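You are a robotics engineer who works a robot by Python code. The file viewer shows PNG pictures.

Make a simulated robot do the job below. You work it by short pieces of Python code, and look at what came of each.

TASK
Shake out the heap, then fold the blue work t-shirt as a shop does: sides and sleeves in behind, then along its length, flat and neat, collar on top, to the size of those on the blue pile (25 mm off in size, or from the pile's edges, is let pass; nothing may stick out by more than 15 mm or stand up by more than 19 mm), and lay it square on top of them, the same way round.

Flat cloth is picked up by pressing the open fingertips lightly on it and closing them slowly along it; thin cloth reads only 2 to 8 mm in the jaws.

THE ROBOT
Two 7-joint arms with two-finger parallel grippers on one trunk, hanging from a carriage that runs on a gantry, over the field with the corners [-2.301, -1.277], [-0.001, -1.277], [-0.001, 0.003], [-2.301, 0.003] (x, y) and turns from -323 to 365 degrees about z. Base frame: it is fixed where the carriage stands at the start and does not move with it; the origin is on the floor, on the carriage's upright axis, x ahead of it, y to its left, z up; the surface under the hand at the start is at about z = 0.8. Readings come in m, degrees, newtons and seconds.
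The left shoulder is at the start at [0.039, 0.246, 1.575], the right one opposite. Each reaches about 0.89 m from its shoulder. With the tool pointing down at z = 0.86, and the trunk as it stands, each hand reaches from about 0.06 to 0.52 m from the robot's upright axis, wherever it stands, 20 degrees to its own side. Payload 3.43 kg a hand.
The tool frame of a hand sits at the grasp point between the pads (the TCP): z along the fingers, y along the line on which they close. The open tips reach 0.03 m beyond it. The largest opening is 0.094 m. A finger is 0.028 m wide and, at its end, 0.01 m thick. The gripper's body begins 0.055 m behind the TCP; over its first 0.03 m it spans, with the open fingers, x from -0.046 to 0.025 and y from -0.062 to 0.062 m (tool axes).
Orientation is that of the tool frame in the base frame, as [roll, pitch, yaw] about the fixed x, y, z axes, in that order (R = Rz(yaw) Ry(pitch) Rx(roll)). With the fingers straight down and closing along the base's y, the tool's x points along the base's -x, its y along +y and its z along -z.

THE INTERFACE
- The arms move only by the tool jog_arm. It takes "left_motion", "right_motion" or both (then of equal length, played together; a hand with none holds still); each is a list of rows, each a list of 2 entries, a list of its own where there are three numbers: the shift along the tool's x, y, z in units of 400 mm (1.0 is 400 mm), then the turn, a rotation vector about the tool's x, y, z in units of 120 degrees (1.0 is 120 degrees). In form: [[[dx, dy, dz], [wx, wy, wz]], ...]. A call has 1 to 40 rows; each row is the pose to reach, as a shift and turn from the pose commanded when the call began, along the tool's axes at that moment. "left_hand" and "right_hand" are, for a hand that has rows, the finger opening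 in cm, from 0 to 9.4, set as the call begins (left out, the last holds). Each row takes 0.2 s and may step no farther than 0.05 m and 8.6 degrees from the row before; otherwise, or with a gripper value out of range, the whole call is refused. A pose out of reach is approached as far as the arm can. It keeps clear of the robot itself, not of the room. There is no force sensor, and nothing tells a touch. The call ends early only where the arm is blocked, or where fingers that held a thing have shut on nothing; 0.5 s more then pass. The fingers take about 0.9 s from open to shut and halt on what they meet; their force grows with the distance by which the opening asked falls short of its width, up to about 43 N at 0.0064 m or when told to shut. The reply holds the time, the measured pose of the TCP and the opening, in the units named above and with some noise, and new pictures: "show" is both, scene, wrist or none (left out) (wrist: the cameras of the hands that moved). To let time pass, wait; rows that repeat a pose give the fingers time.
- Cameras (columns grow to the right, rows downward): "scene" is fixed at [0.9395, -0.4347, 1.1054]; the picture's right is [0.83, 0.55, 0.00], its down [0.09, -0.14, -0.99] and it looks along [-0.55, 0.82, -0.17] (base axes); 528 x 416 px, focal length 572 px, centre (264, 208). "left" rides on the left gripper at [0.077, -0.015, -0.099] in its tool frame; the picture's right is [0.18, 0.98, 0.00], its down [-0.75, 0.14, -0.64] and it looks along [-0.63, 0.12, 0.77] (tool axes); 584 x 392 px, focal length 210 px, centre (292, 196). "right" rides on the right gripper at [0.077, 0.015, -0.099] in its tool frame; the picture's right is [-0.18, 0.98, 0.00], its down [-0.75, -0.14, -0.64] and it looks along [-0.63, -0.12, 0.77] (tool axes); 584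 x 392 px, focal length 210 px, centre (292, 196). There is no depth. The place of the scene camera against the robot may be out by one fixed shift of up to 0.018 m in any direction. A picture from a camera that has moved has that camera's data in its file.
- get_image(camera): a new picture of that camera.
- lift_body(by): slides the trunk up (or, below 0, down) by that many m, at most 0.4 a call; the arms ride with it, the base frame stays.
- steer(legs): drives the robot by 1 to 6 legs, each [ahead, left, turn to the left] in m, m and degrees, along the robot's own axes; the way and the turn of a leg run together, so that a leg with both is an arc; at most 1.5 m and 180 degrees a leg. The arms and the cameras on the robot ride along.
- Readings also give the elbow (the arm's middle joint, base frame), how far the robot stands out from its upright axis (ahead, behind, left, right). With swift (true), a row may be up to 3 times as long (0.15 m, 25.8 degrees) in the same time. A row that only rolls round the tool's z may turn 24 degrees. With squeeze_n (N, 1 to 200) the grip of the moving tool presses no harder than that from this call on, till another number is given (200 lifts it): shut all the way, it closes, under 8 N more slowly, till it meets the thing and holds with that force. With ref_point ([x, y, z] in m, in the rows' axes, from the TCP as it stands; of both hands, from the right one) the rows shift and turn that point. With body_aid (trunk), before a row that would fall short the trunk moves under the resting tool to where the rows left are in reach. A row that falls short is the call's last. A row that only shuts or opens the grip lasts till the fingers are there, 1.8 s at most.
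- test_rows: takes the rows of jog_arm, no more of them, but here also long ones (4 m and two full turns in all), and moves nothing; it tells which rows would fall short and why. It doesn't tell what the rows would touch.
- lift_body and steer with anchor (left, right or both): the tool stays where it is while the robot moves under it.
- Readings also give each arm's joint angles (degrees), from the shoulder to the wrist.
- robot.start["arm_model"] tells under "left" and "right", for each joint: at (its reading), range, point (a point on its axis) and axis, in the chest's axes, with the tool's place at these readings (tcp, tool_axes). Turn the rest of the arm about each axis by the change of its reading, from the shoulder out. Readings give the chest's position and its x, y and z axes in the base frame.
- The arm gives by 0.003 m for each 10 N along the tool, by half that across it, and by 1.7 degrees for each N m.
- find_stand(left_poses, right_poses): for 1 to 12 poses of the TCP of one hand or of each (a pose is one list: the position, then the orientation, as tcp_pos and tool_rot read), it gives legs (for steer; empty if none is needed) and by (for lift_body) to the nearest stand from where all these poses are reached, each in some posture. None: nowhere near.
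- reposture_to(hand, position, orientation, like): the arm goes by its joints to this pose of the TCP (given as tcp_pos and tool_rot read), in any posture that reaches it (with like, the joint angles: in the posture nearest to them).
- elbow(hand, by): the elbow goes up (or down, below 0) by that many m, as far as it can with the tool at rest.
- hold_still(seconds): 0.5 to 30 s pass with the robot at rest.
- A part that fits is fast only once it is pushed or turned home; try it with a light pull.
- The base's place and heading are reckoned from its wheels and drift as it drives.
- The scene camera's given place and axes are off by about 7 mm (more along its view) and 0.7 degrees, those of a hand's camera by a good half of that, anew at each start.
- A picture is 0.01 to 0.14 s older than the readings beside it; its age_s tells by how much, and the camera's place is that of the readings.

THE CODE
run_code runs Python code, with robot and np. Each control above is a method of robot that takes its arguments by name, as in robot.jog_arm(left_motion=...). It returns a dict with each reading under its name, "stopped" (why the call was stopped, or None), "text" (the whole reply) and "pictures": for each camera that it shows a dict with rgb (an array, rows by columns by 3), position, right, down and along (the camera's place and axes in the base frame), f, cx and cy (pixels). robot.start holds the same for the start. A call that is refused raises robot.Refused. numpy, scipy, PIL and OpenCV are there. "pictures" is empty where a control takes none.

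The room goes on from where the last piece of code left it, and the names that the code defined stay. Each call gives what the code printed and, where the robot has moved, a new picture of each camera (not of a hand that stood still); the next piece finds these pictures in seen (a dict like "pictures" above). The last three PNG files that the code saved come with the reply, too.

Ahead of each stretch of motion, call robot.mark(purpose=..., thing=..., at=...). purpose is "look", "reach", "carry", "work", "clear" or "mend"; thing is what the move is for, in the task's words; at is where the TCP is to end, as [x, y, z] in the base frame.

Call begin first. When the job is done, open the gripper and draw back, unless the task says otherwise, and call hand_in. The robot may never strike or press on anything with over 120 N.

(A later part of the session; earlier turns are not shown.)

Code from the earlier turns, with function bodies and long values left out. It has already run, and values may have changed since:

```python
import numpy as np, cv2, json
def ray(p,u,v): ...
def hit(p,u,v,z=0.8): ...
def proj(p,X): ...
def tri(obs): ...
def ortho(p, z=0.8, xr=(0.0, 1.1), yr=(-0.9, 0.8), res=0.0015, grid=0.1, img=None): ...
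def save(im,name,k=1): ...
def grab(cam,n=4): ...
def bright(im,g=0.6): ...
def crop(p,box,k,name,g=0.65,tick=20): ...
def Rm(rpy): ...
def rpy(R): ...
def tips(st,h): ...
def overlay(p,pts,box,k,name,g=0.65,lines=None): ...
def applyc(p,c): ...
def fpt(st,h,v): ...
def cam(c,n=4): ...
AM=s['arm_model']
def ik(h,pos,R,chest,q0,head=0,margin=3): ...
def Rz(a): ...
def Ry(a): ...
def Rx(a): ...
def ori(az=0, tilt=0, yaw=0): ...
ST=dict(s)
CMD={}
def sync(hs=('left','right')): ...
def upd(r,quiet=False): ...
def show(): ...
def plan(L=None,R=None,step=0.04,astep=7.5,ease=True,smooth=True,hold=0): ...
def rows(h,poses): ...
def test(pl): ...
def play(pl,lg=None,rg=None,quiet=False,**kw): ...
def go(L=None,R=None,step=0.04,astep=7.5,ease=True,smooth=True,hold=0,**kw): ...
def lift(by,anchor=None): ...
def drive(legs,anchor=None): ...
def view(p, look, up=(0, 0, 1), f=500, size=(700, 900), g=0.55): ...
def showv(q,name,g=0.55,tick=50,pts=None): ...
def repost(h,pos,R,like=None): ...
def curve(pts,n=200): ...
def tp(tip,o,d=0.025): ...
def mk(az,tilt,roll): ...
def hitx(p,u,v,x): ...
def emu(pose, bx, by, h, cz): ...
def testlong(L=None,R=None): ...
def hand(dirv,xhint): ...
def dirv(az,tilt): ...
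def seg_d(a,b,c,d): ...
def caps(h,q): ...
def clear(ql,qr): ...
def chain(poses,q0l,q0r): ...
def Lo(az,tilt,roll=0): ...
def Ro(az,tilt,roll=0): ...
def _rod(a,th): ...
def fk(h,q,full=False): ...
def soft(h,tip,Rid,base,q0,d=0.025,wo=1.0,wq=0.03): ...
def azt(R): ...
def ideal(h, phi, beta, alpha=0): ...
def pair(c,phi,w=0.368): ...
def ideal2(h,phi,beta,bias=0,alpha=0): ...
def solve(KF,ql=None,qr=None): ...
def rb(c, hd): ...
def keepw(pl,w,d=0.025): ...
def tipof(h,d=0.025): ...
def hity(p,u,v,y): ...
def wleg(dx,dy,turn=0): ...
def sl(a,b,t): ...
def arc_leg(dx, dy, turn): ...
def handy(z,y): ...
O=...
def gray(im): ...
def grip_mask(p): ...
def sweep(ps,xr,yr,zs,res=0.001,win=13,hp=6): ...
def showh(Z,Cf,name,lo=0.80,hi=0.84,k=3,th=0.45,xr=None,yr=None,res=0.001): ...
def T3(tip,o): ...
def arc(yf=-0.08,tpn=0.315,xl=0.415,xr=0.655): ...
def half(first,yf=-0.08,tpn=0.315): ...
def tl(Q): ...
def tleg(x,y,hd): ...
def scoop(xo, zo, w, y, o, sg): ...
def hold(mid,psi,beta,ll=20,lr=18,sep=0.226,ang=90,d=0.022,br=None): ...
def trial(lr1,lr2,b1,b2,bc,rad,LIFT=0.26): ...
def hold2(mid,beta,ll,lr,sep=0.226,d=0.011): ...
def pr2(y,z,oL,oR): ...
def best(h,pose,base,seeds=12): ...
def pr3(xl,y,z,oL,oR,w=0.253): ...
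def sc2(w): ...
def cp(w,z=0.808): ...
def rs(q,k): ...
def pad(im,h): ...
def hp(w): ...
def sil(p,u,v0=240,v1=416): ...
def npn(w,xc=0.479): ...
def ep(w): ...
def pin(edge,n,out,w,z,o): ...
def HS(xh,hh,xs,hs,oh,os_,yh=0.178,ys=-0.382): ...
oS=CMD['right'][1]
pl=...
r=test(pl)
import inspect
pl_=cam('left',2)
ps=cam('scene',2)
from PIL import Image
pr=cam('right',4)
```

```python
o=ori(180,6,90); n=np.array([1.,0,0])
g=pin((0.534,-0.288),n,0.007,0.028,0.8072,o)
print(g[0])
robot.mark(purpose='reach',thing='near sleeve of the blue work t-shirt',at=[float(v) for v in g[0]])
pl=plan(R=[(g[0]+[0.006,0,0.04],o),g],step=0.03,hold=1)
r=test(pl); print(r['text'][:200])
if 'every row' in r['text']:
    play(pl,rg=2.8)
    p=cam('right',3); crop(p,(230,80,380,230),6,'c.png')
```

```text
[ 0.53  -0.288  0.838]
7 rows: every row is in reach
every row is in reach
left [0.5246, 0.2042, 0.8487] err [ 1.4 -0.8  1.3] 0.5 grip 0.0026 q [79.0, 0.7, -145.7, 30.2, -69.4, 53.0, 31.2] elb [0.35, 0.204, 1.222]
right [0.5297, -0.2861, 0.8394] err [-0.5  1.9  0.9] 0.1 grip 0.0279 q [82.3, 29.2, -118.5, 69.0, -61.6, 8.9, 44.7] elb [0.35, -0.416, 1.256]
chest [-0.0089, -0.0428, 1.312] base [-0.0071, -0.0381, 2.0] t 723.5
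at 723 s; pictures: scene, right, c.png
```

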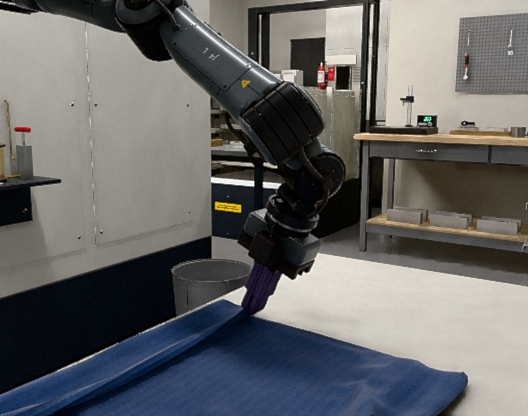

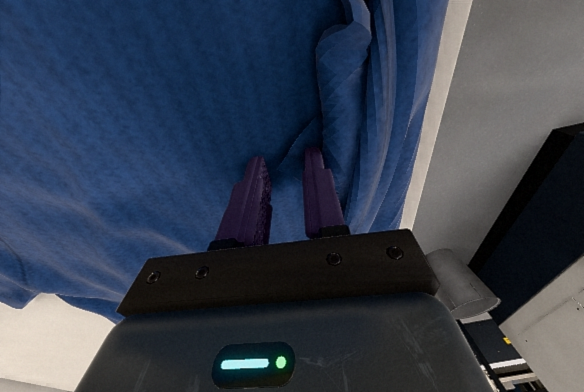

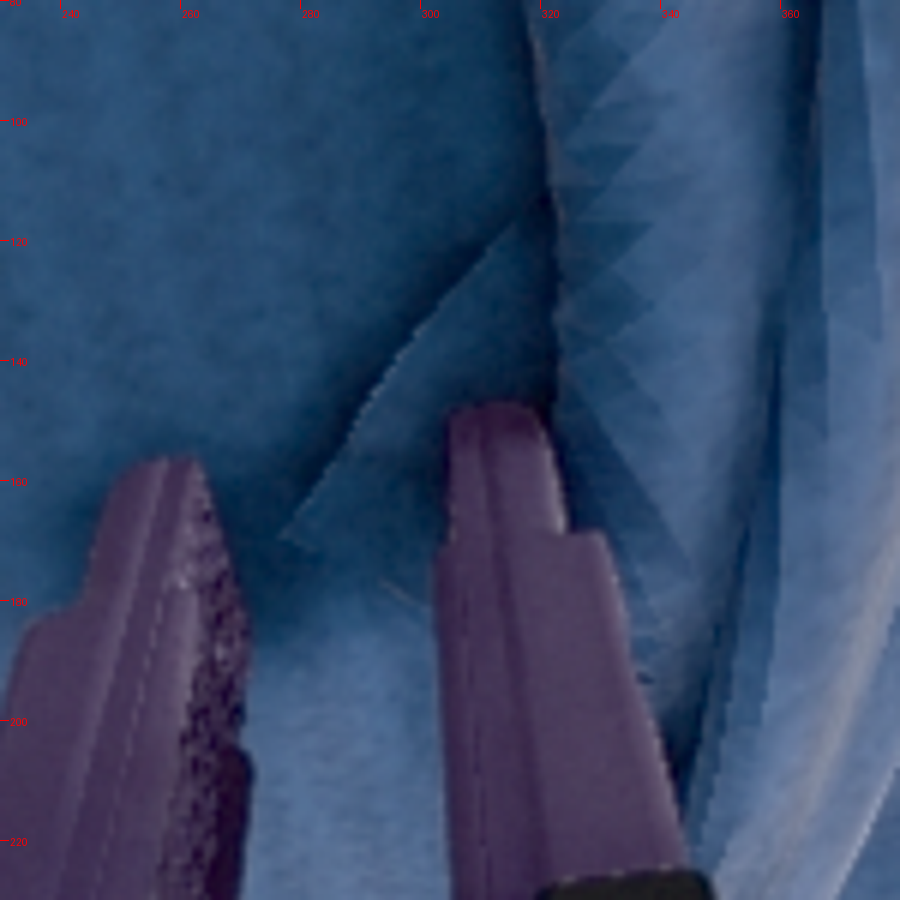

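```python
robot.mark(purpose='work',thing='near sleeve of the blue work t-shirt',at=[float(v) for v in g[0]])
p0=CMD['right'][0].copy()
go(R=[(p0+[0,0,-0.0015],o)],hold=2,rg=1.4,quiet=True)
go(R=[(p0+[0,0,-0.0022],o)],hold=3,rg=0)
p=cam('right',3); crop(p,(230,80,380,230),6,'c.png')
```

```text
left [0.5245, 0.2042, 0.8486] err [ 1.3 -0.8  1.2] 0.5 grip 0.0026 q [79.1, 0.8, -145.5, 30.3, -69.6, 52.8, 31.1] elb [0.35, 0.204, 1.222]
right [0.5306, -0.2864, 0.8379] err [0.4 1.6 1.6] 0.1 grip 0.0029 q [83.1, 28.6, -120.5, 69.0, -60.3, 10.1, 45.5] elb [0.352, -0.414, 1.258]
chest [-0.009, -0.0429, 1.3112] base [-0.0071, -0.0381, 2.0] t 730.4
at 731 s; pictures: scene, right, c.png
```

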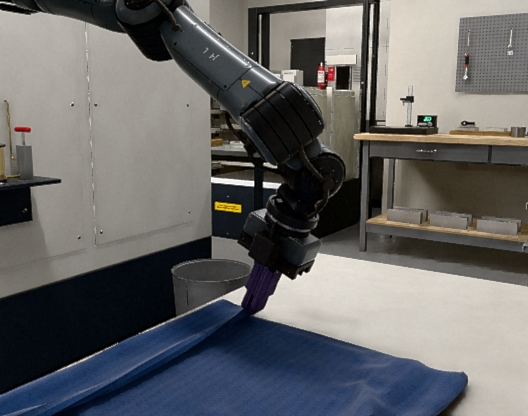

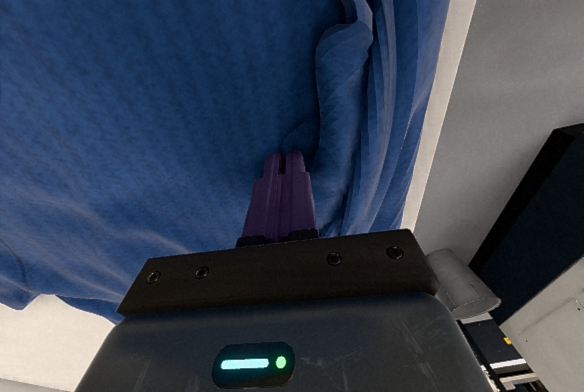

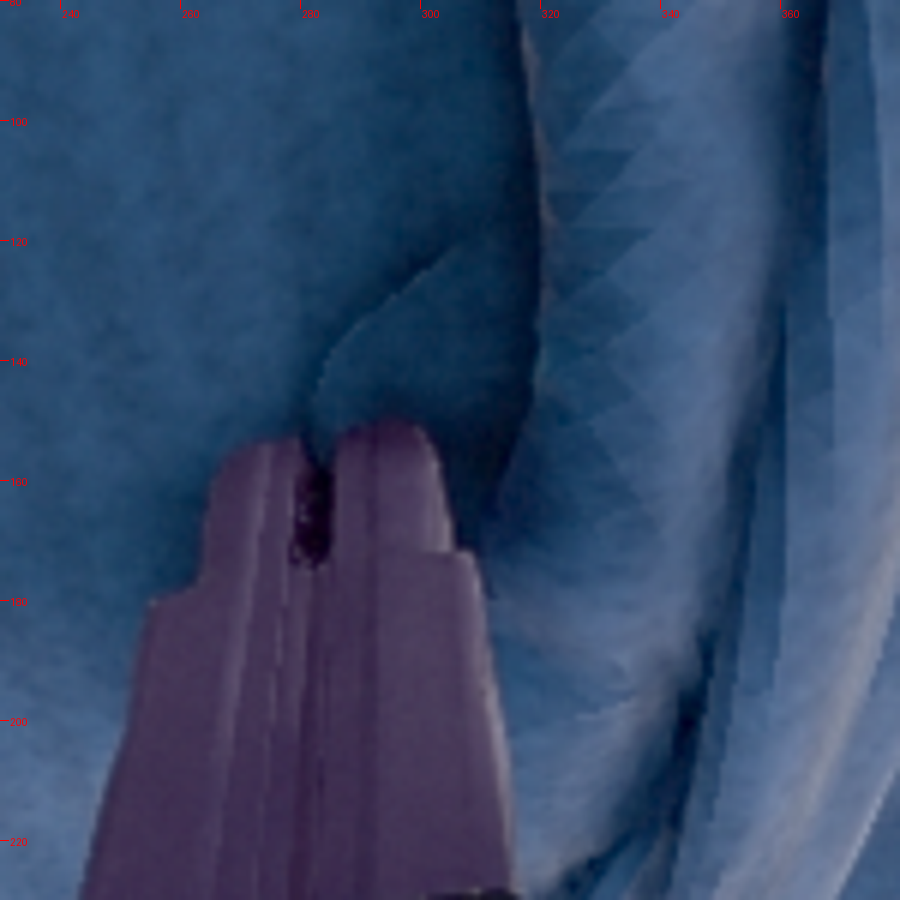

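```python
robot.mark(purpose='work',thing='near sleeve of the blue work t-shirt',at=[0.63,-0.286,0.85])
o2=ori(180,3,90)
pl=plan(R=[T3((0.545,-0.287,0.835),o),T3((0.59,-0.287,0.862),o2)],step=0.015,hold=1)
r=test(pl); print(r['text'][:200])
if 'every row' in r['text']:
    play(pl)
    p=cam('right',3); crop(p,(200,0,480,230),4,'c.png')
    O(p,'o.png',xr=(0.40,0.70),yr=(-0.50,-0.10),res=0.0004,z=0.812,grid=0.02)
```

```text
8 rows: every row is in reach
every row is in reach
left [0.5246, 0.2042, 0.8487] err [ 1.4 -0.8  1.3] 0.5 grip 0.0026 q [79.1, 0.8, -145.5, 30.3, -69.6, 52.8, 31.1] elb [0.35, 0.204, 1.222]
right [0.5924, -0.2856, 0.8936] err [0.8 1.4 1.6] 0.2 grip 0.002 q [87.5, 23.8, -119.9, 58.4, -64.4, 15.7, 40.3] elb [0.365, -0.387, 1.282]
chest [-0.0089, -0.0429, 1.3112] base [-0.0071, -0.0381, 2.0] t 732.3
at 732 s; pictures: scene, right, c.png, o.png
```

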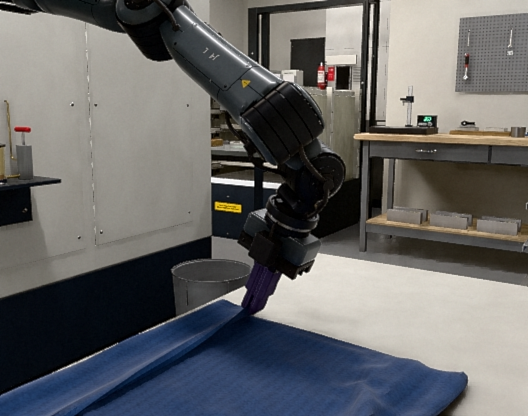

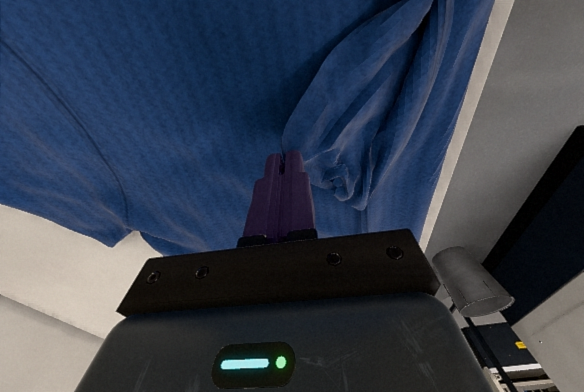

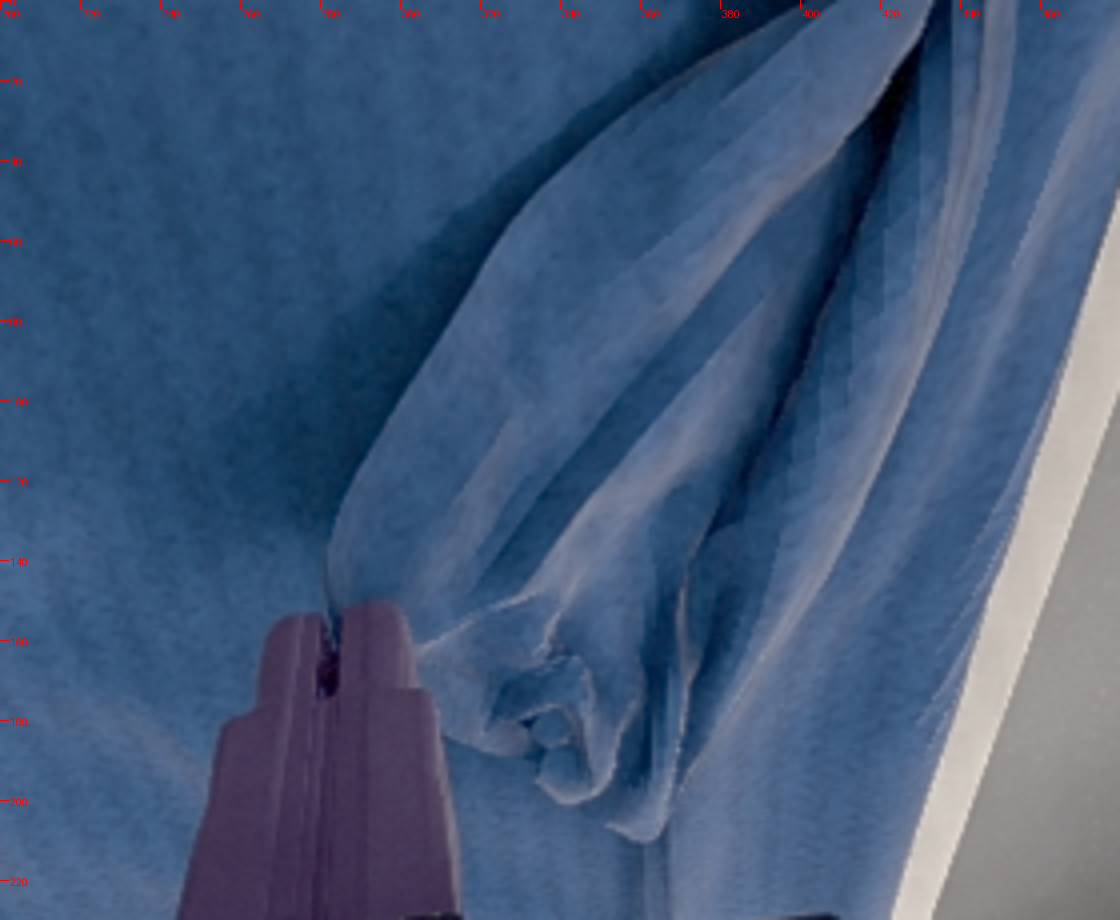

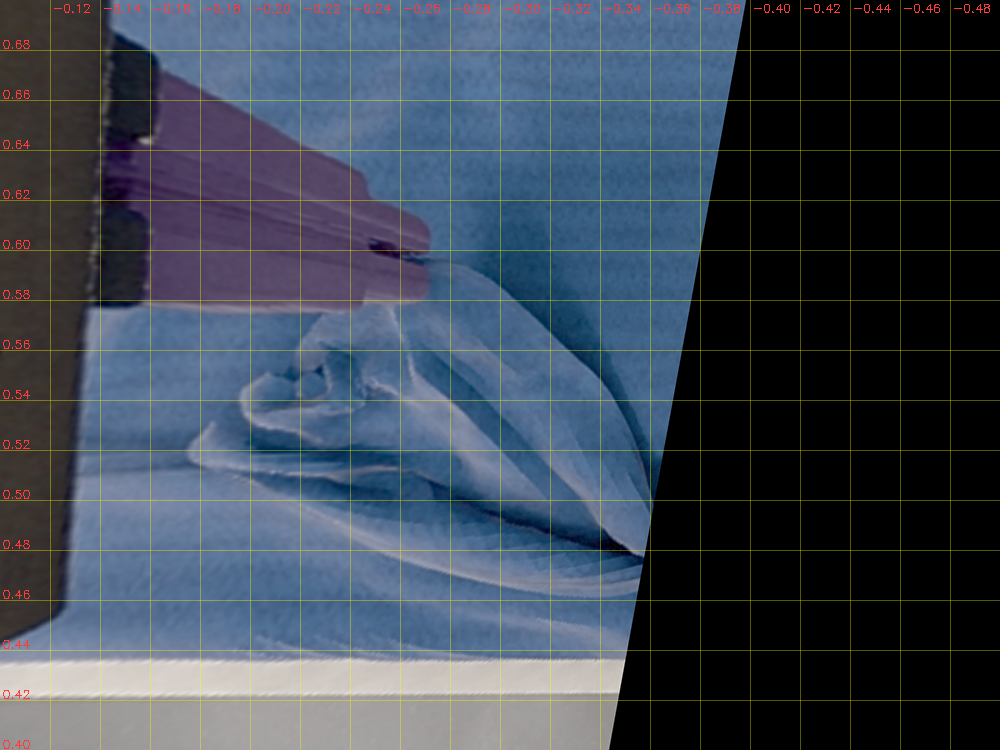

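```python
o3=ori(0,3,90)
pl=plan(R=[T3((0.628,-0.29,0.845),o3)],step=0.012,hold=1)
r=test(pl); print(r['text'][:200])
if 'every row' in r['text']:
    play(pl)
    p=cam('right',3); crop(p,(240,0,520,260),4,'c.png')
    O(p,'o.png',xr=(0.40,0.70),yr=(-0.50,-0.10),res=0.0004,z=0.812,grid=0.02)
```

```text
6 rows: every row is in reach
every row is in reach
left [0.5246, 0.2043, 0.8487] err [ 1.4 -0.7  1.3] 0.5 grip 0.0026 q [79.1, 0.8, -145.5, 30.3, -69.6, 52.8, 31.1] elb [0.35, 0.204, 1.222]
right [0.6268, -0.2887, 0.8766] err [0.4 1.3 1.6] 0.2 grip 0.002 q [84.8, 21.6, -120.2, 51.9, -58.6, 13.4, 38.4] elb [0.366, -0.374, 1.266]
chest [-0.0089, -0.0428, 1.3112] base [-0.0071, -0.0381, 2.0] t 733.9
at 734 s; pictures: scene, right, c.png, o.png
```

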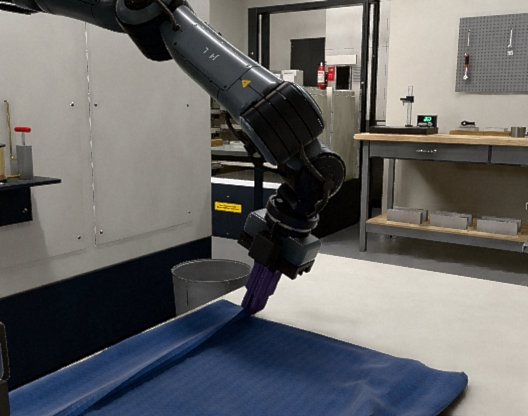

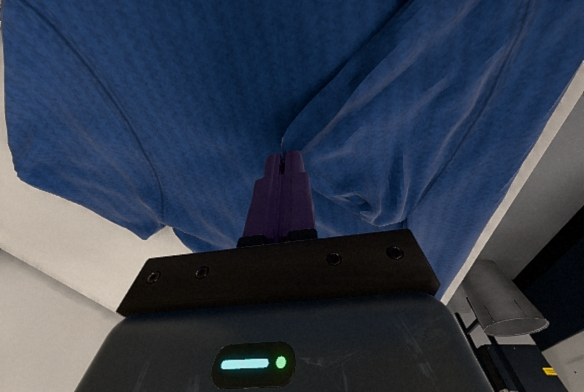

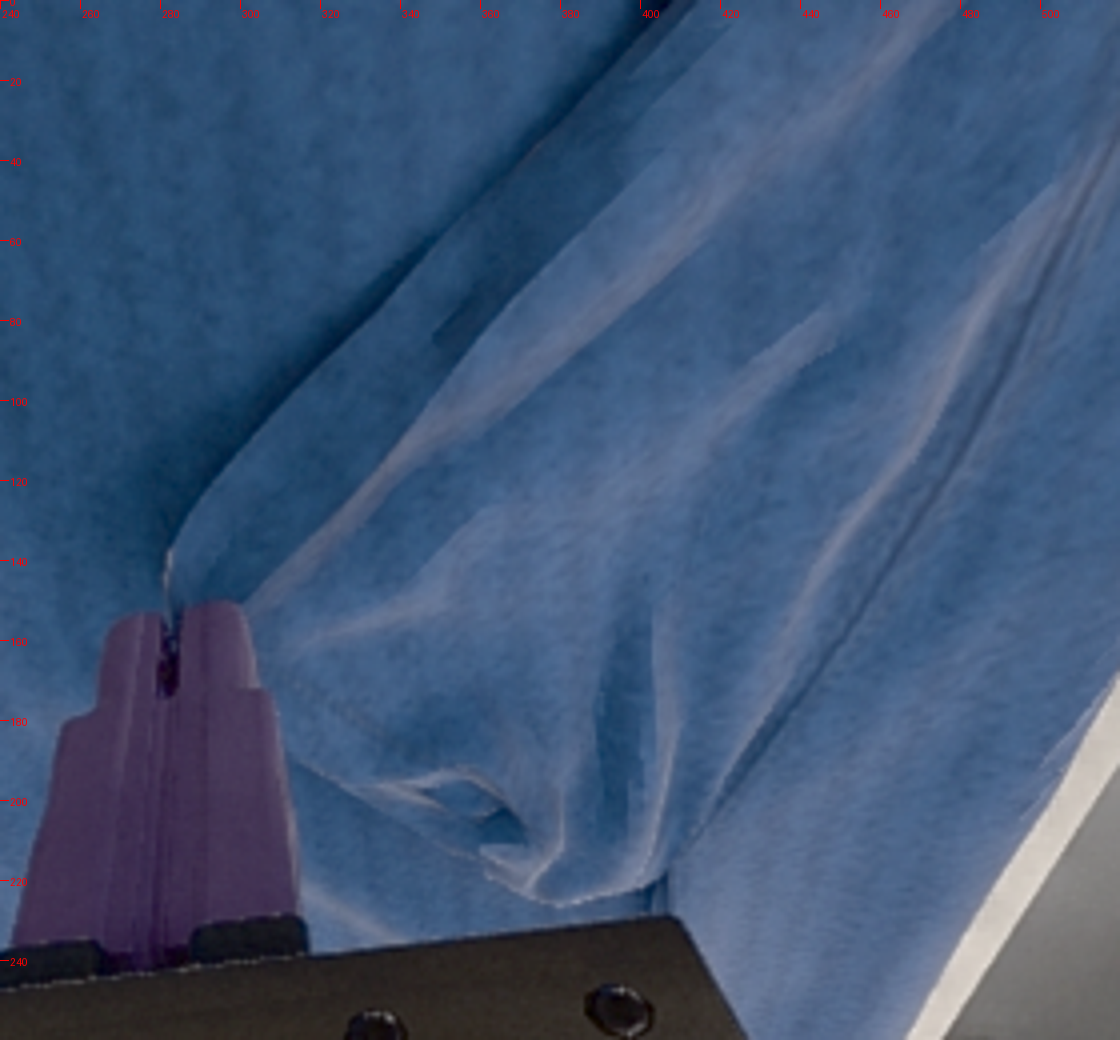

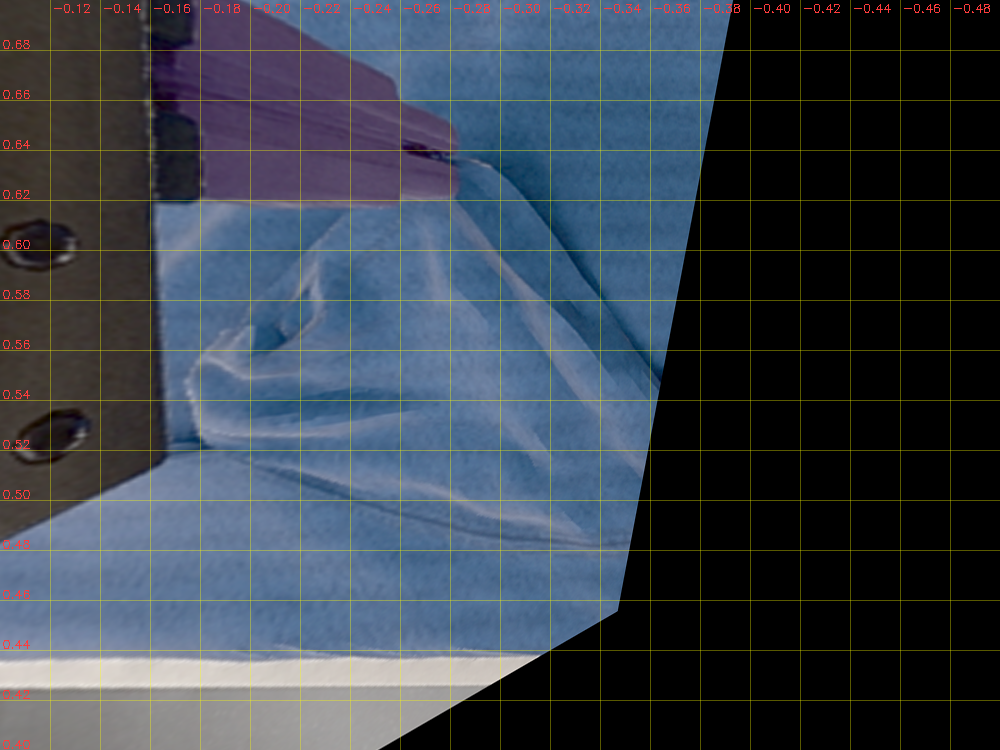

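```python
pl=plan(R=[T3((0.645,-0.299,0.824),o3)],step=0.01,hold=1)
r=test(pl); print(r['text'][:200])
if 'every row' in r['text']:
    play(pl)
    p=cam('right',3); crop(p,(240,0,584,260),3,'c.png')
    O(p,'o.png',xr=(0.40,0.70),yr=(-0.50,-0.10),res=0.0004,z=0.812,grid=0.02)
```

```text
5 rows: every row is in reach
every row is in reach
left [0.5245, 0.2042, 0.8487] err [ 1.3 -0.8  1.3] 0.5 grip 0.0026 q [79.1, 0.8, -145.5, 30.3, -69.6, 52.8, 31.1] elb [0.35, 0.204, 1.222]
right [0.6438, -0.2967, 0.8555] err [0.4 2.3 1.5] 0.2 grip 0.002 q [81.0, 16.0, -123.1, 38.8, -56.8, 19.2, 34.3] elb [0.369, -0.343, 1.242]
chest [-0.0089, -0.0428, 1.3112] base [-0.0071, -0.0381, 2.0] t 734.9
at 735 s; pictures: scene, right, c.png, o.png
```

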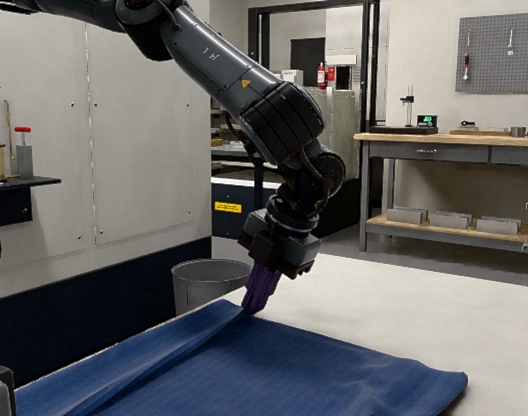

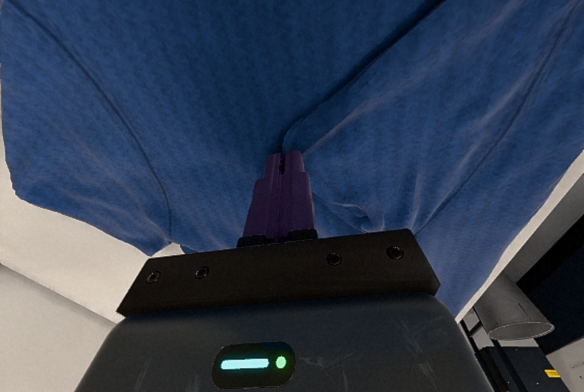

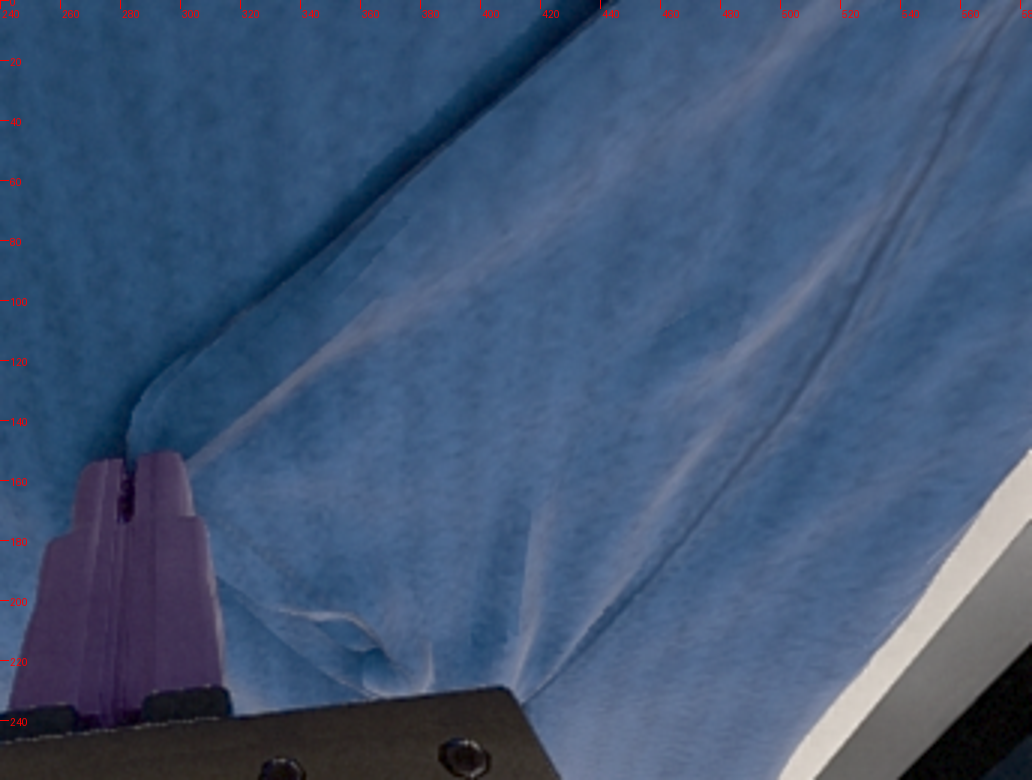

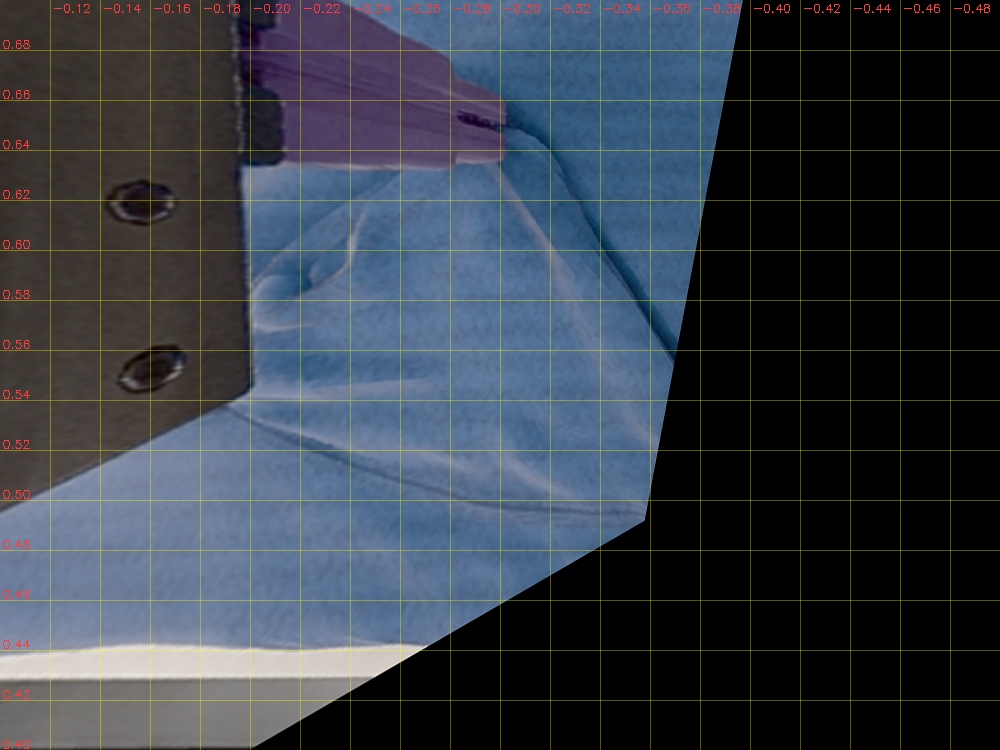

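```python
pl_=cam('left',4)
O(pl_,'ol.png',xr=(0.40,0.90),yr=(-0.05,0.35),res=0.0006,z=0.804,grid=0.02)
O(cam('scene',4),'os.png',xr=(0.40,0.90),yr=(-0.15,0.35),res=0.0006,z=0.804,grid=0.02)
```

```text
at 735 s; pictures: ol.png, os.png
```

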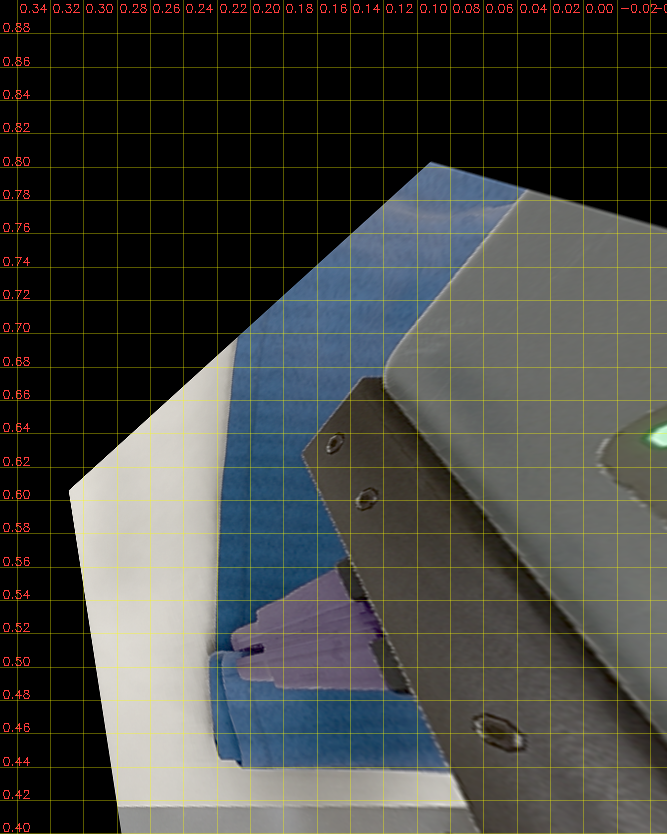

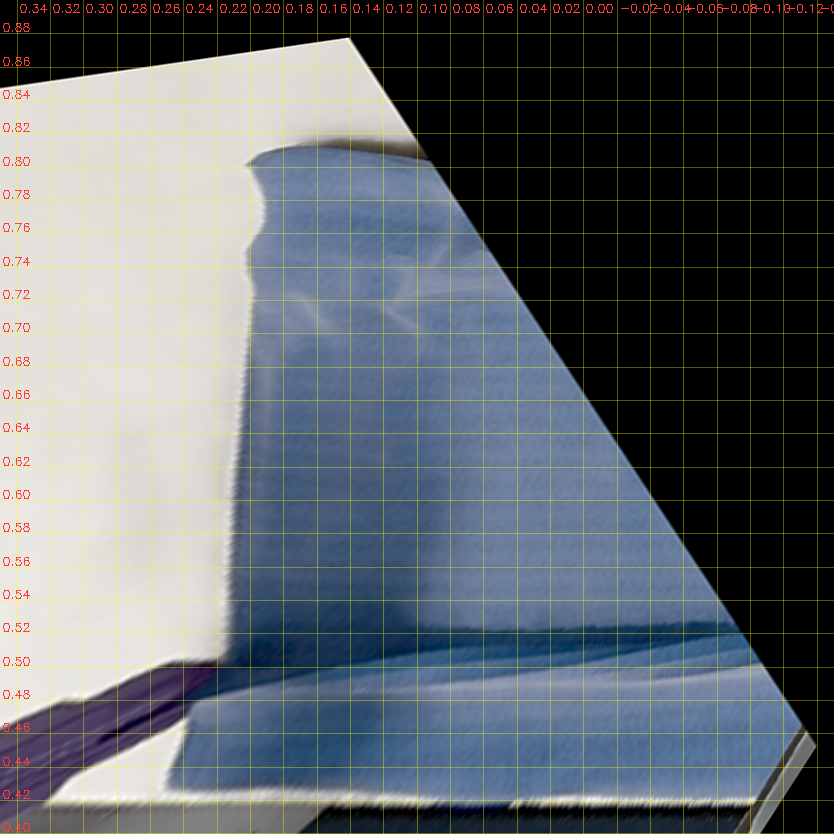

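```python
print(ST['chest position'],ST['robot x, y, heading'])
for by in (-0.06,-0.10):
  for cz in (1.15,1.2,1.25,1.31):
    out=[]
    for h,tip in (('left',(0.795,0.18,0.806)),('right',(0.76,-0.39,0.806)),('right',(0.80,-0.28,0.806))):
        for t in range(10,45,2):
            q,e,a=best(h,T3(tip,ori(0,t,0)),(-0.003,by,0,cz),seeds=4)
            if e<1 and a<0.5: out.append((t,q.tolist())); break
        else: out.append(None)
    print(by,cz,out)
```

```text
[-0.0089, -0.0428, 1.3112] [-0.0071, -0.0381, 2.0]
-0.06 1.15 [(18, [74.0, -0.0, -2.0, 10.0, -3.0, -66.0, 4.0]), (12, [74.0, 10.0, -5.0, 11.0, -28.0, -71.0, 20.0]), (20, [73.0, -0.0, -6.0, 11.0, -10.0, -64.0, 13.0])]
-0.06 1.2 [(22, [69.0, 1.0, -6.0, 11.0, -10.0, -57.0, 12.0]), (18, [82.0, 8.0, -142.0, 14.0, -41.0, 39.0, 127.0]), (24, [70.0, 0.0, -10.0, 9.0, -13.0, -54.0, 18.0])]
-0.06 1.25 [(30, [75.0, 1.0, -144.0, 12.0, -27.0, 25.0, 140.0]), (22, [77.0, 9.0, -135.0, 13.0, -36.0, 30.0, 125.0]), (30, [65.0, 1.0, -17.0, 9.0, -13.0, -42.0, 23.0])]
-0.06 1.31 [(40, [55.0, -3.0, 13.0, 14.0, 7.0, -27.0, -15.0]), (28, [70.0, 9.0, -140.0, 12.0, -22.0, 25.0, 134.0]), (44, [57.0, 2.0, -38.0, 10.0, -10.0, -19.0, 41.0])]
-0.1 1.15 [(20, [73.0, 6.0, -8.0, 12.0, -23.0, -62.0, 21.0]), (10, [74.0, 6.0, -3.0, 11.0, -22.0, -74.0, 17.0]), (22, [75.0, -2.0, -15.0, 7.0, -21.0, -58.0, 29.0])]
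-0.1 1.2 [(22, [69.0, 4.0, -1.0, 11.0, -6.0, -57.0, 3.0]), (18, [82.0, 5.0, -137.0, 14.0, -45.0, 35.0, 125.0]), (24, [69.0, -5.0, -6.0, 10.0, -1.0, -55.0, 8.0])]
-0.1 1.25 [(30, [75.0, 4.0, -144.0, 12.0, -25.0, 26.0, 139.0]), (16, [65.0, 4.0, 2.0, 10.0, -2.0, -60.0, -3.0]), (30, [63.0, -5.0, -7.0, 10.0, 0.0, -44.0, 8.0])]
-0.1 1.31 [(40, [56.0, 1.0, 11.0, 11.0, 2.0, -27.0, -12.0]), (24, [59.0, 4.0, 3.0, 10.0, -2.0, -45.0, -3.0]), None]
at 735 s; pictures: none, as the robot has not moved
```

```python
qL=np.array([79.1,0.8,-145.5,30.3,-69.6,52.8,31.1]); qR=np.array([81.0,16.0,-123.1,38.8,-56.8,19.2,34.3])
def minlean(h,tip,yaw,base,q0,az=0,ts=range(-10,50,2)):
    bx,by,hd,cz=base
    for t in ts:
        for q00 in (q0,):
            q,e,a=ik(h,*T3(tip,ori(az,t,yaw)),np.array([bx,by,cz]),q00,hd)
            if e<1 and a<0.5: return t,q.round(0).tolist()
    return None
for hd in (0,-10,-15,-20):
  for by in (-0.04,-0.12):
    for cz in (1.14,1.2):
        b=(-0.003,by,hd,cz)
        print(b,minlean('left',(0.795,0.175,0.804),-90,b,qL),minlean('right',(0.76,-0.39,0.806),180,b,qR))
print(AM['left']['range'])
print(robot.start['text'][:1500])
```

```text
(-0.003, -0.04, 0, 1.14) (24, [86.0, -2.0, -140.0, 13.0, -44.0, 33.0, 42.0]) (16, [89.0, 10.0, -144.0, 16.0, -46.0, 44.0, -56.0])
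(-0.003, -0.04, 0, 1.2) (26, [81.0, -2.0, -144.0, 13.0, -35.0, 30.0, 49.0]) (18, [82.0, 10.0, -144.0, 14.0, -38.0, 40.0, -52.0])
(-0.003, -0.12, 0, 1.14) (24, [86.0, 5.0, -138.0, 12.0, -43.0, 35.0, 35.0]) (16, [94.0, 7.0, -144.0, 29.0, -44.0, 37.0, -45.0])
(-0.003, -0.12, 0, 1.2) (26, [80.0, 5.0, -144.0, 12.0, -32.0, 33.0, 45.0]) (18, [88.0, 7.0, -144.0, 27.0, -38.0, 33.0, -43.0])
(-0.003, -0.04, -10, 1.14) (14, [88.0, 8.0, -142.0, 14.0, -53.0, 42.0, 38.0]) (26, [86.0, -0.0, -144.0, 14.0, -35.0, 37.0, -50.0])
(-0.003, -0.04, -10, 1.2) (16, [82.0, 8.0, -140.0, 13.0, -46.0, 37.0, 41.0]) (30, [82.0, 2.0, -144.0, 18.0, -25.0, 29.0, -46.0])
(-0.003, -0.12, -10, 1.14) (14, [88.0, 15.0, -143.0, 14.0, -51.0, 44.0, 33.0]) (26, [91.0, -4.0, -144.0, 26.0, -35.0, 30.0, -41.0])
(-0.003, -0.12, -10, 1.2) (16, [82.0, 15.0, -141.0, 13.0, -44.0, 40.0, 37.0]) (28, [80.0, -7.0, -144.0, 13.0, -32.0, 30.0, -44.0])
(-0.003, -0.04, -15, 1.14) (10, [88.0, 14.0, -141.0, 13.0, -59.0, 44.0, 33.0]) (32, [85.0, -5.0, -144.0, 13.0, -28.0, 33.0, -48.0])
(-0.003, -0.04, -15, 1.2) (12, [82.0, 13.0, -137.0, 11.0, -53.0, 39.0, 35.0]) (38, [81.0, -1.0, -144.0, 21.0, -18.0, 20.0, -44.0])
(-0.003, -0.12, -15, 1.14) (10, [88.0, 20.0, -143.0, 14.0, -56.0, 47.0, 30.0]) (32, [90.0, -8.0, -144.0, 25.0, -30.0, 25.0, -40.0])
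(-0.003, -0.12, -15, 1.2) (12, [82.0, 21.0, -139.0, 12.0, -50.0, 41.0, 32.0]) (36, [82.0, -8.0, -144.0, 21.0, -24.0, 19.0, -40.0])
(-0.003, -0.04, -20, 1.14) (6, [89.0, 19.0, -142.0, 14.0, -63.0, 47.0, 30.0]) (40, [86.0, -7.0, -144.0, 20.0, -20.0, 23.0, -44.0])
(-0.003, -0.04, -20, 1.2) (6, [84.0, 20.0, -144.0, 16.0, -52.0, 46.0, 40.0]) (46, [75.0, -8.0, -144.0, 11.0, -11.0, 18.0, -45.0])
(-0.003, -0.12, -20, 1.14) (6, [90.0, 27.0, -144.0, 18.0, -59.0, 48.0, 28.0]) (38, [86.0, -14.0, -144.0, 20.0, -25.0, 22.0, -40.0])
(-0.003, -0.12, -20, 1.2) (8, [82.0, 26.0, -139.0, 12.0, -53.0, 45.0, 29.0]) (44, [78.0, -13.0, -144.0, 17.0, -17.0, 13.0, -41.0])
[[-66.0, 170.0], [-23.0, 147.0], [-147.0, 147.0], [2.0, 144.0], [-84.0, 84.0], [-115.0, 115.0], [-172.0, 172.0]]
clock: 0.0
left_tcp_pos: [0.4582, 0.3591, 1.0737]
left_tool_rot: [180.0, 0.0, -180.0]
left_grip_width: 0.0939
left_joint angles: [6.7, 2.7, 12.5, 91.1, 8.5, -98.3, -21.1]
left_elbow: [0.108, 0.269, 1.243]
right_tcp_pos: [0.5275, -0.0853, 1.0485]
right_tool_rot: [180.0, 0.0, -179.9]
right_grip_width: 0.0939
right_joint angles: [20.5, -6.7, -17.3, 68.2, 1.6, -89.7, 16.9]
right_elbow: [0.184, -0.198, 1.272]
trunk travel left (down, up): [-0.728, 0.053]
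robot x, y, heading: [-0.002, -0.0008, -0.1]
stands out: [0.58, 0.09, 0.42, 0.31]
chest position: [-0.0012, -0.0002, 1.5752]
chest axes: [[1.0, 0.0, 0.0], [0.0, 1.0, 0.0], [0.0, 0.0, 1.0]]
at 735 s; pictures: none, as the robot has not moved
```

```python
robot.mark(purpose='clear',thing='near side of the blue work t-shirt',at=[0.60,0.2,1.05])
oL=ori(180,24,-90)
go(L=[T3((0.512,0.205,0.816),oL)],R=[T3((0.642,-0.298,0.8145),o3)],step=0.01,hold=0,quiet=True)
go(L=[(None,None)],R=[(None,None)],hold=3,lg=3.0,rg=2.6,quiet=True)
pl=plan(L=[T3((0.528,0.207,0.826),oL),T3((0.555,0.205,0.88),ori(180,14,-90)),T3((0.66,0.19,1.04),ori(0,14,-35))],
        R=[T3((0.655,-0.298,0.826),ori(0,6,90)),T3((0.665,-0.305,0.88),ori(0,8,90)),T3((0.66,-0.37,1.04),ori(0,12,150))],step=0.035)
r=test(pl); print(r['text'][:300])
if 'every row' in r['text']:
    play(pl)
```

```text
12 rows: left hand would fall short: row 1 (row 1: joint 3 at its end (1 is at the shoulder); short by 0.018 m and 0.0 degrees; another posture of the arm reaches the last pose; with body_aid the robot looks for a place from which the rows are in reach)
left hand would fall short: row 1 (row 1: joint 3 at its end (1 is at the shoulder); short by 0.018 m and 0.0 degrees; another posture of the arm reaches the last pose; with body_aid the robot looks for a place from which the rows are in reach)
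at 738 s; pictures: scene, right, left
```

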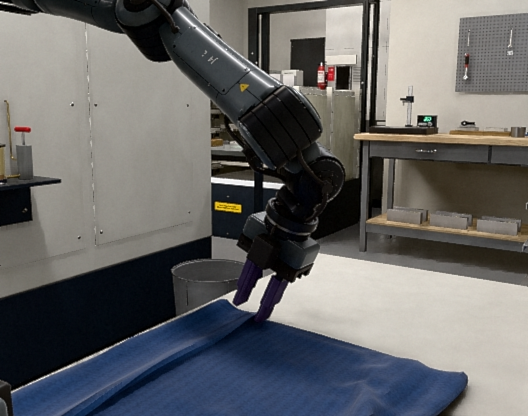

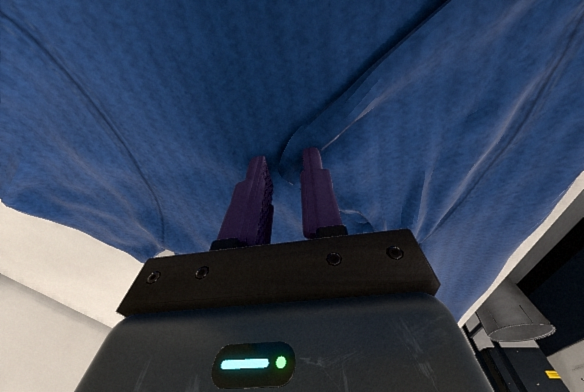

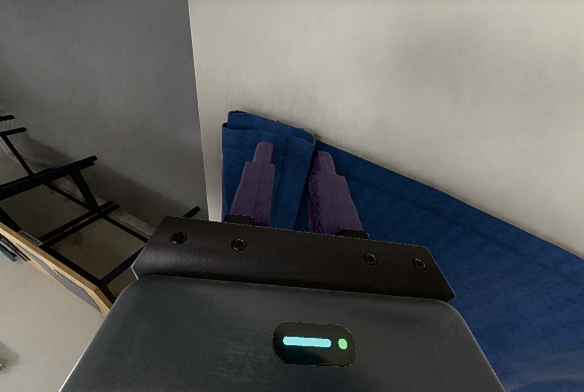

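```python
pl=plan(L=[T3((0.526,0.207,0.83),ori(180,17,-90)),T3((0.555,0.205,0.88),ori(180,4,-90)),T3((0.66,0.19,1.04),ori(0,14,-35))],
        R=[T3((0.655,-0.298,0.826),ori(0,6,90)),T3((0.665,-0.305,0.88),ori(0,8,90)),T3((0.66,-0.37,1.04),ori(0,12,150))],step=0.035)
r=test(pl); print(r['text'][:300])
if 'every row' in r['text']:
    play(pl)
    pr=cam('right',4); pl_=cam('left',4)
    O(pr,'or.png',xr=(0.38,0.98),yr=(-0.55,0.05),res=0.0006,z=0.806,grid=0.02)
    O(pl_,'ol.png',xr=(0.38,0.98),yr=(-0.25,0.35),res=0.0006,z=0.806,grid=0.02)
```

```text
12 rows: every row is in reach
every row is in reach
left [0.654, 0.1901, 1.0699] err [1.3 0.1 0.8] 0.1 grip 0.0297 q [98.2, 23.5, -103.6, 62.2, -73.1, 3.0, 92.7] elb [0.338, 0.324, 1.3501]
right [0.6541, -0.3687, 1.0702] err [0.3 1.3 0.9] 0.2 grip 0.026 q [109.9, 35.3, -126.7, 69.1, -61.9, 16.7, -21.7] elb [0.327, -0.452, 1.393]
chest [-0.0089, -0.0428, 1.3112] base [-0.0071, -0.0381, 2.0] t 740.5
at 740 s; pictures: scene, right, left, or.png, ol.png
```

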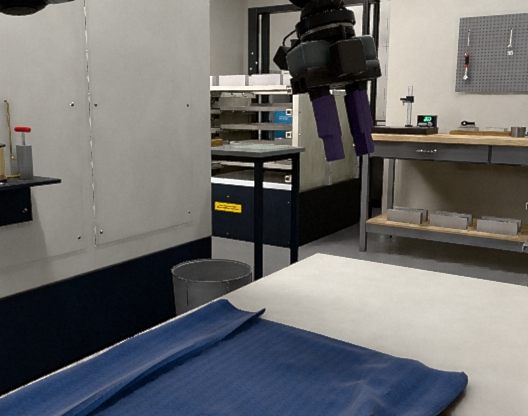

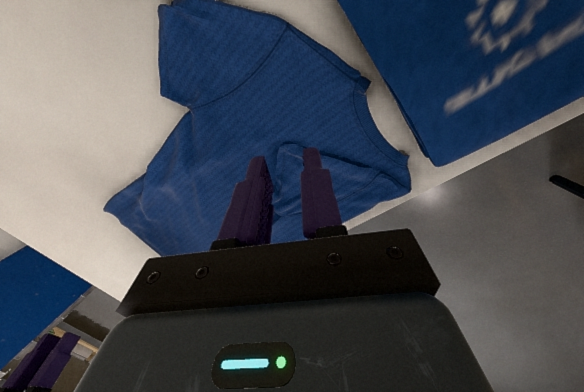

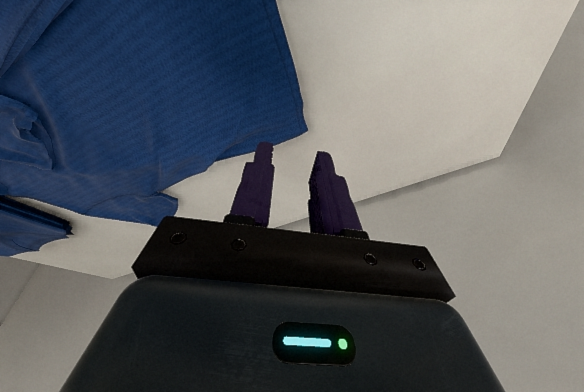

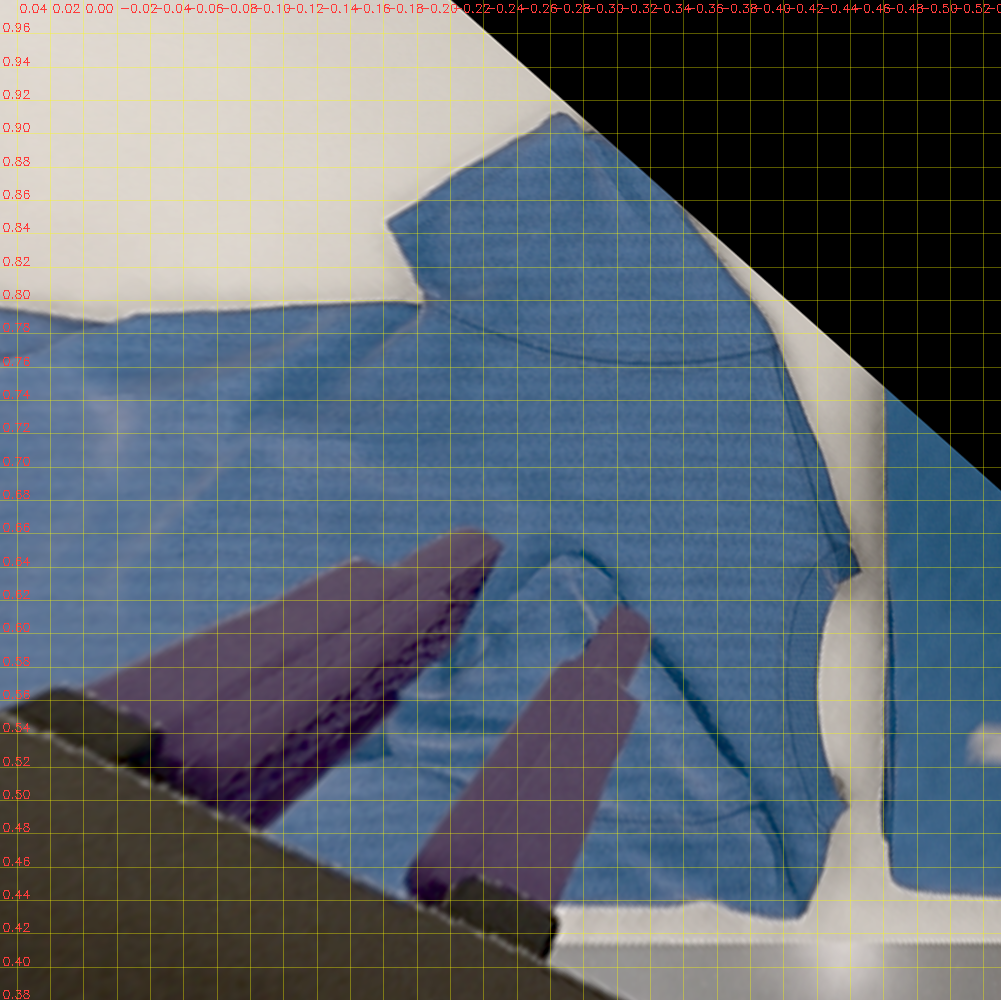

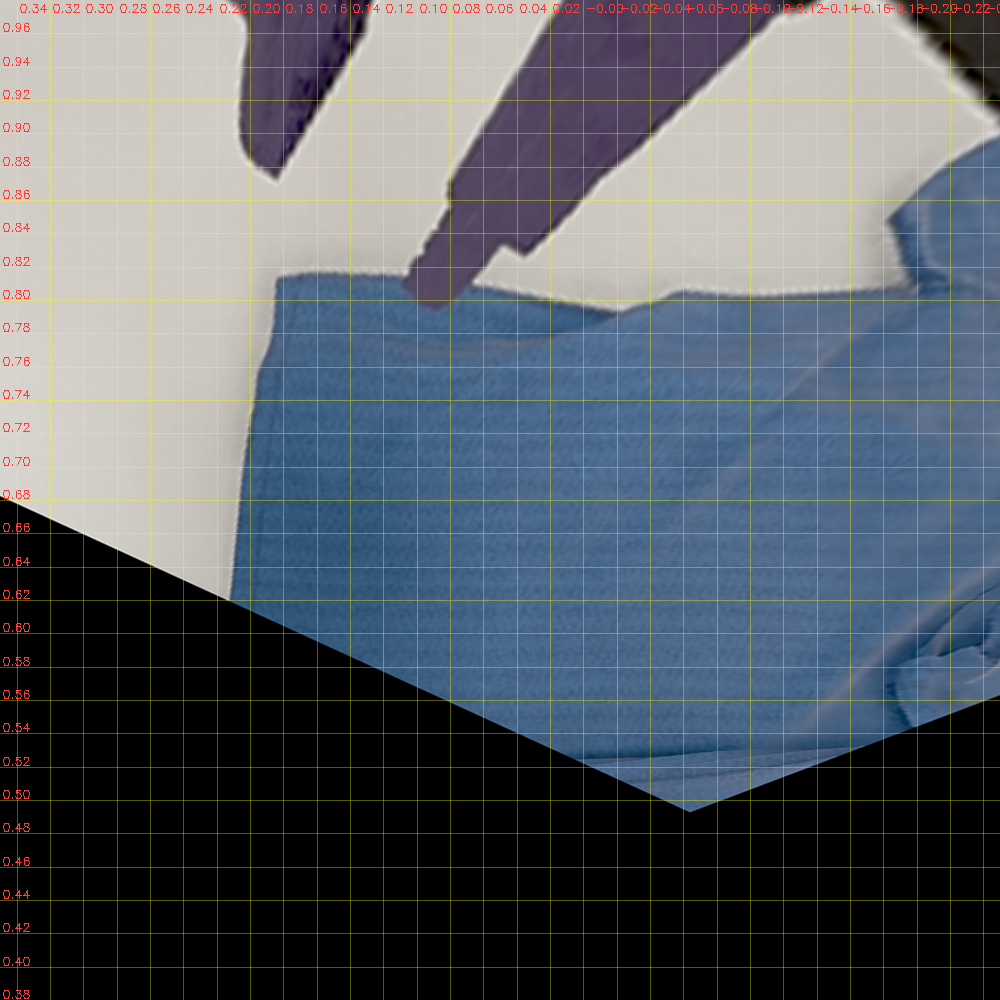

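```python
ps=cam('scene',4)
crop(pl_,(270,100,340,160),10,'c1.png'); crop(ps,(400,340,490,416),10,'c2.png')
for hd in (-3,-6,-9):
    for cz in (1.14,1.17):
        b=(-0.003,-0.06,hd,cz)
        print(b,minlean('left',(0.803,0.175,0.807),0,b,np.array([85,0,-140,14,-40,33,130])),minlean('right',(0.76,-0.405,0.807),180,b,qR),minlean('right',(0.79,-0.29,0.807),180,b,qR))
```

```text
(-0.003, -0.06, -3, 1.14) (22, [87.0, 3.0, -143.0, 14.0, -44.0, 37.0, 133.0]) (20, [93.0, 10.0, -144.0, 28.0, -39.0, 36.0, -49.0]) (26, [91.0, -0.0, -144.0, 25.0, -36.0, 30.0, -39.0])
(-0.003, -0.06, -3, 1.17) (24, [84.0, 3.0, -136.0, 12.0, -44.0, 31.0, 128.0]) (20, [87.0, 8.0, -144.0, 20.0, -38.0, 38.0, -50.0]) (26, [84.0, -4.0, -144.0, 14.0, -37.0, 32.0, -43.0])
(-0.003, -0.06, -6, 1.14) (20, [88.0, 6.0, -136.0, 14.0, -50.0, 34.0, 126.0]) (22, [90.0, 5.0, -144.0, 20.0, -38.0, 38.0, -50.0]) (28, [86.0, -7.0, -144.0, 14.0, -37.0, 32.0, -43.0])
(-0.003, -0.06, -6, 1.17) (20, [85.0, 6.0, -142.0, 14.0, -43.0, 37.0, 132.0]) (24, [89.0, 7.0, -144.0, 26.0, -33.0, 32.0, -47.0]) (30, [84.0, -6.0, -144.0, 15.0, -33.0, 28.0, -41.0])
(-0.003, -0.06, -9, 1.14) (16, [89.0, 9.0, -144.0, 15.0, -49.0, 42.0, 130.0]) (26, [91.0, 4.0, -144.0, 25.0, -33.0, 33.0, -46.0]) (32, [85.0, -9.0, -144.0, 13.0, -33.0, 29.0, -41.0])
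(-0.003, -0.06, -9, 1.17) (18, [85.0, 9.0, -136.0, 13.0, -50.0, 35.0, 125.0]) (26, [84.0, 0.0, -144.0, 13.0, -33.0, 36.0, -49.0]) (34, [83.0, -9.0, -144.0, 15.0, -30.0, 25.0, -40.0])
at 740 s; pictures: c1.png, c2.png
```

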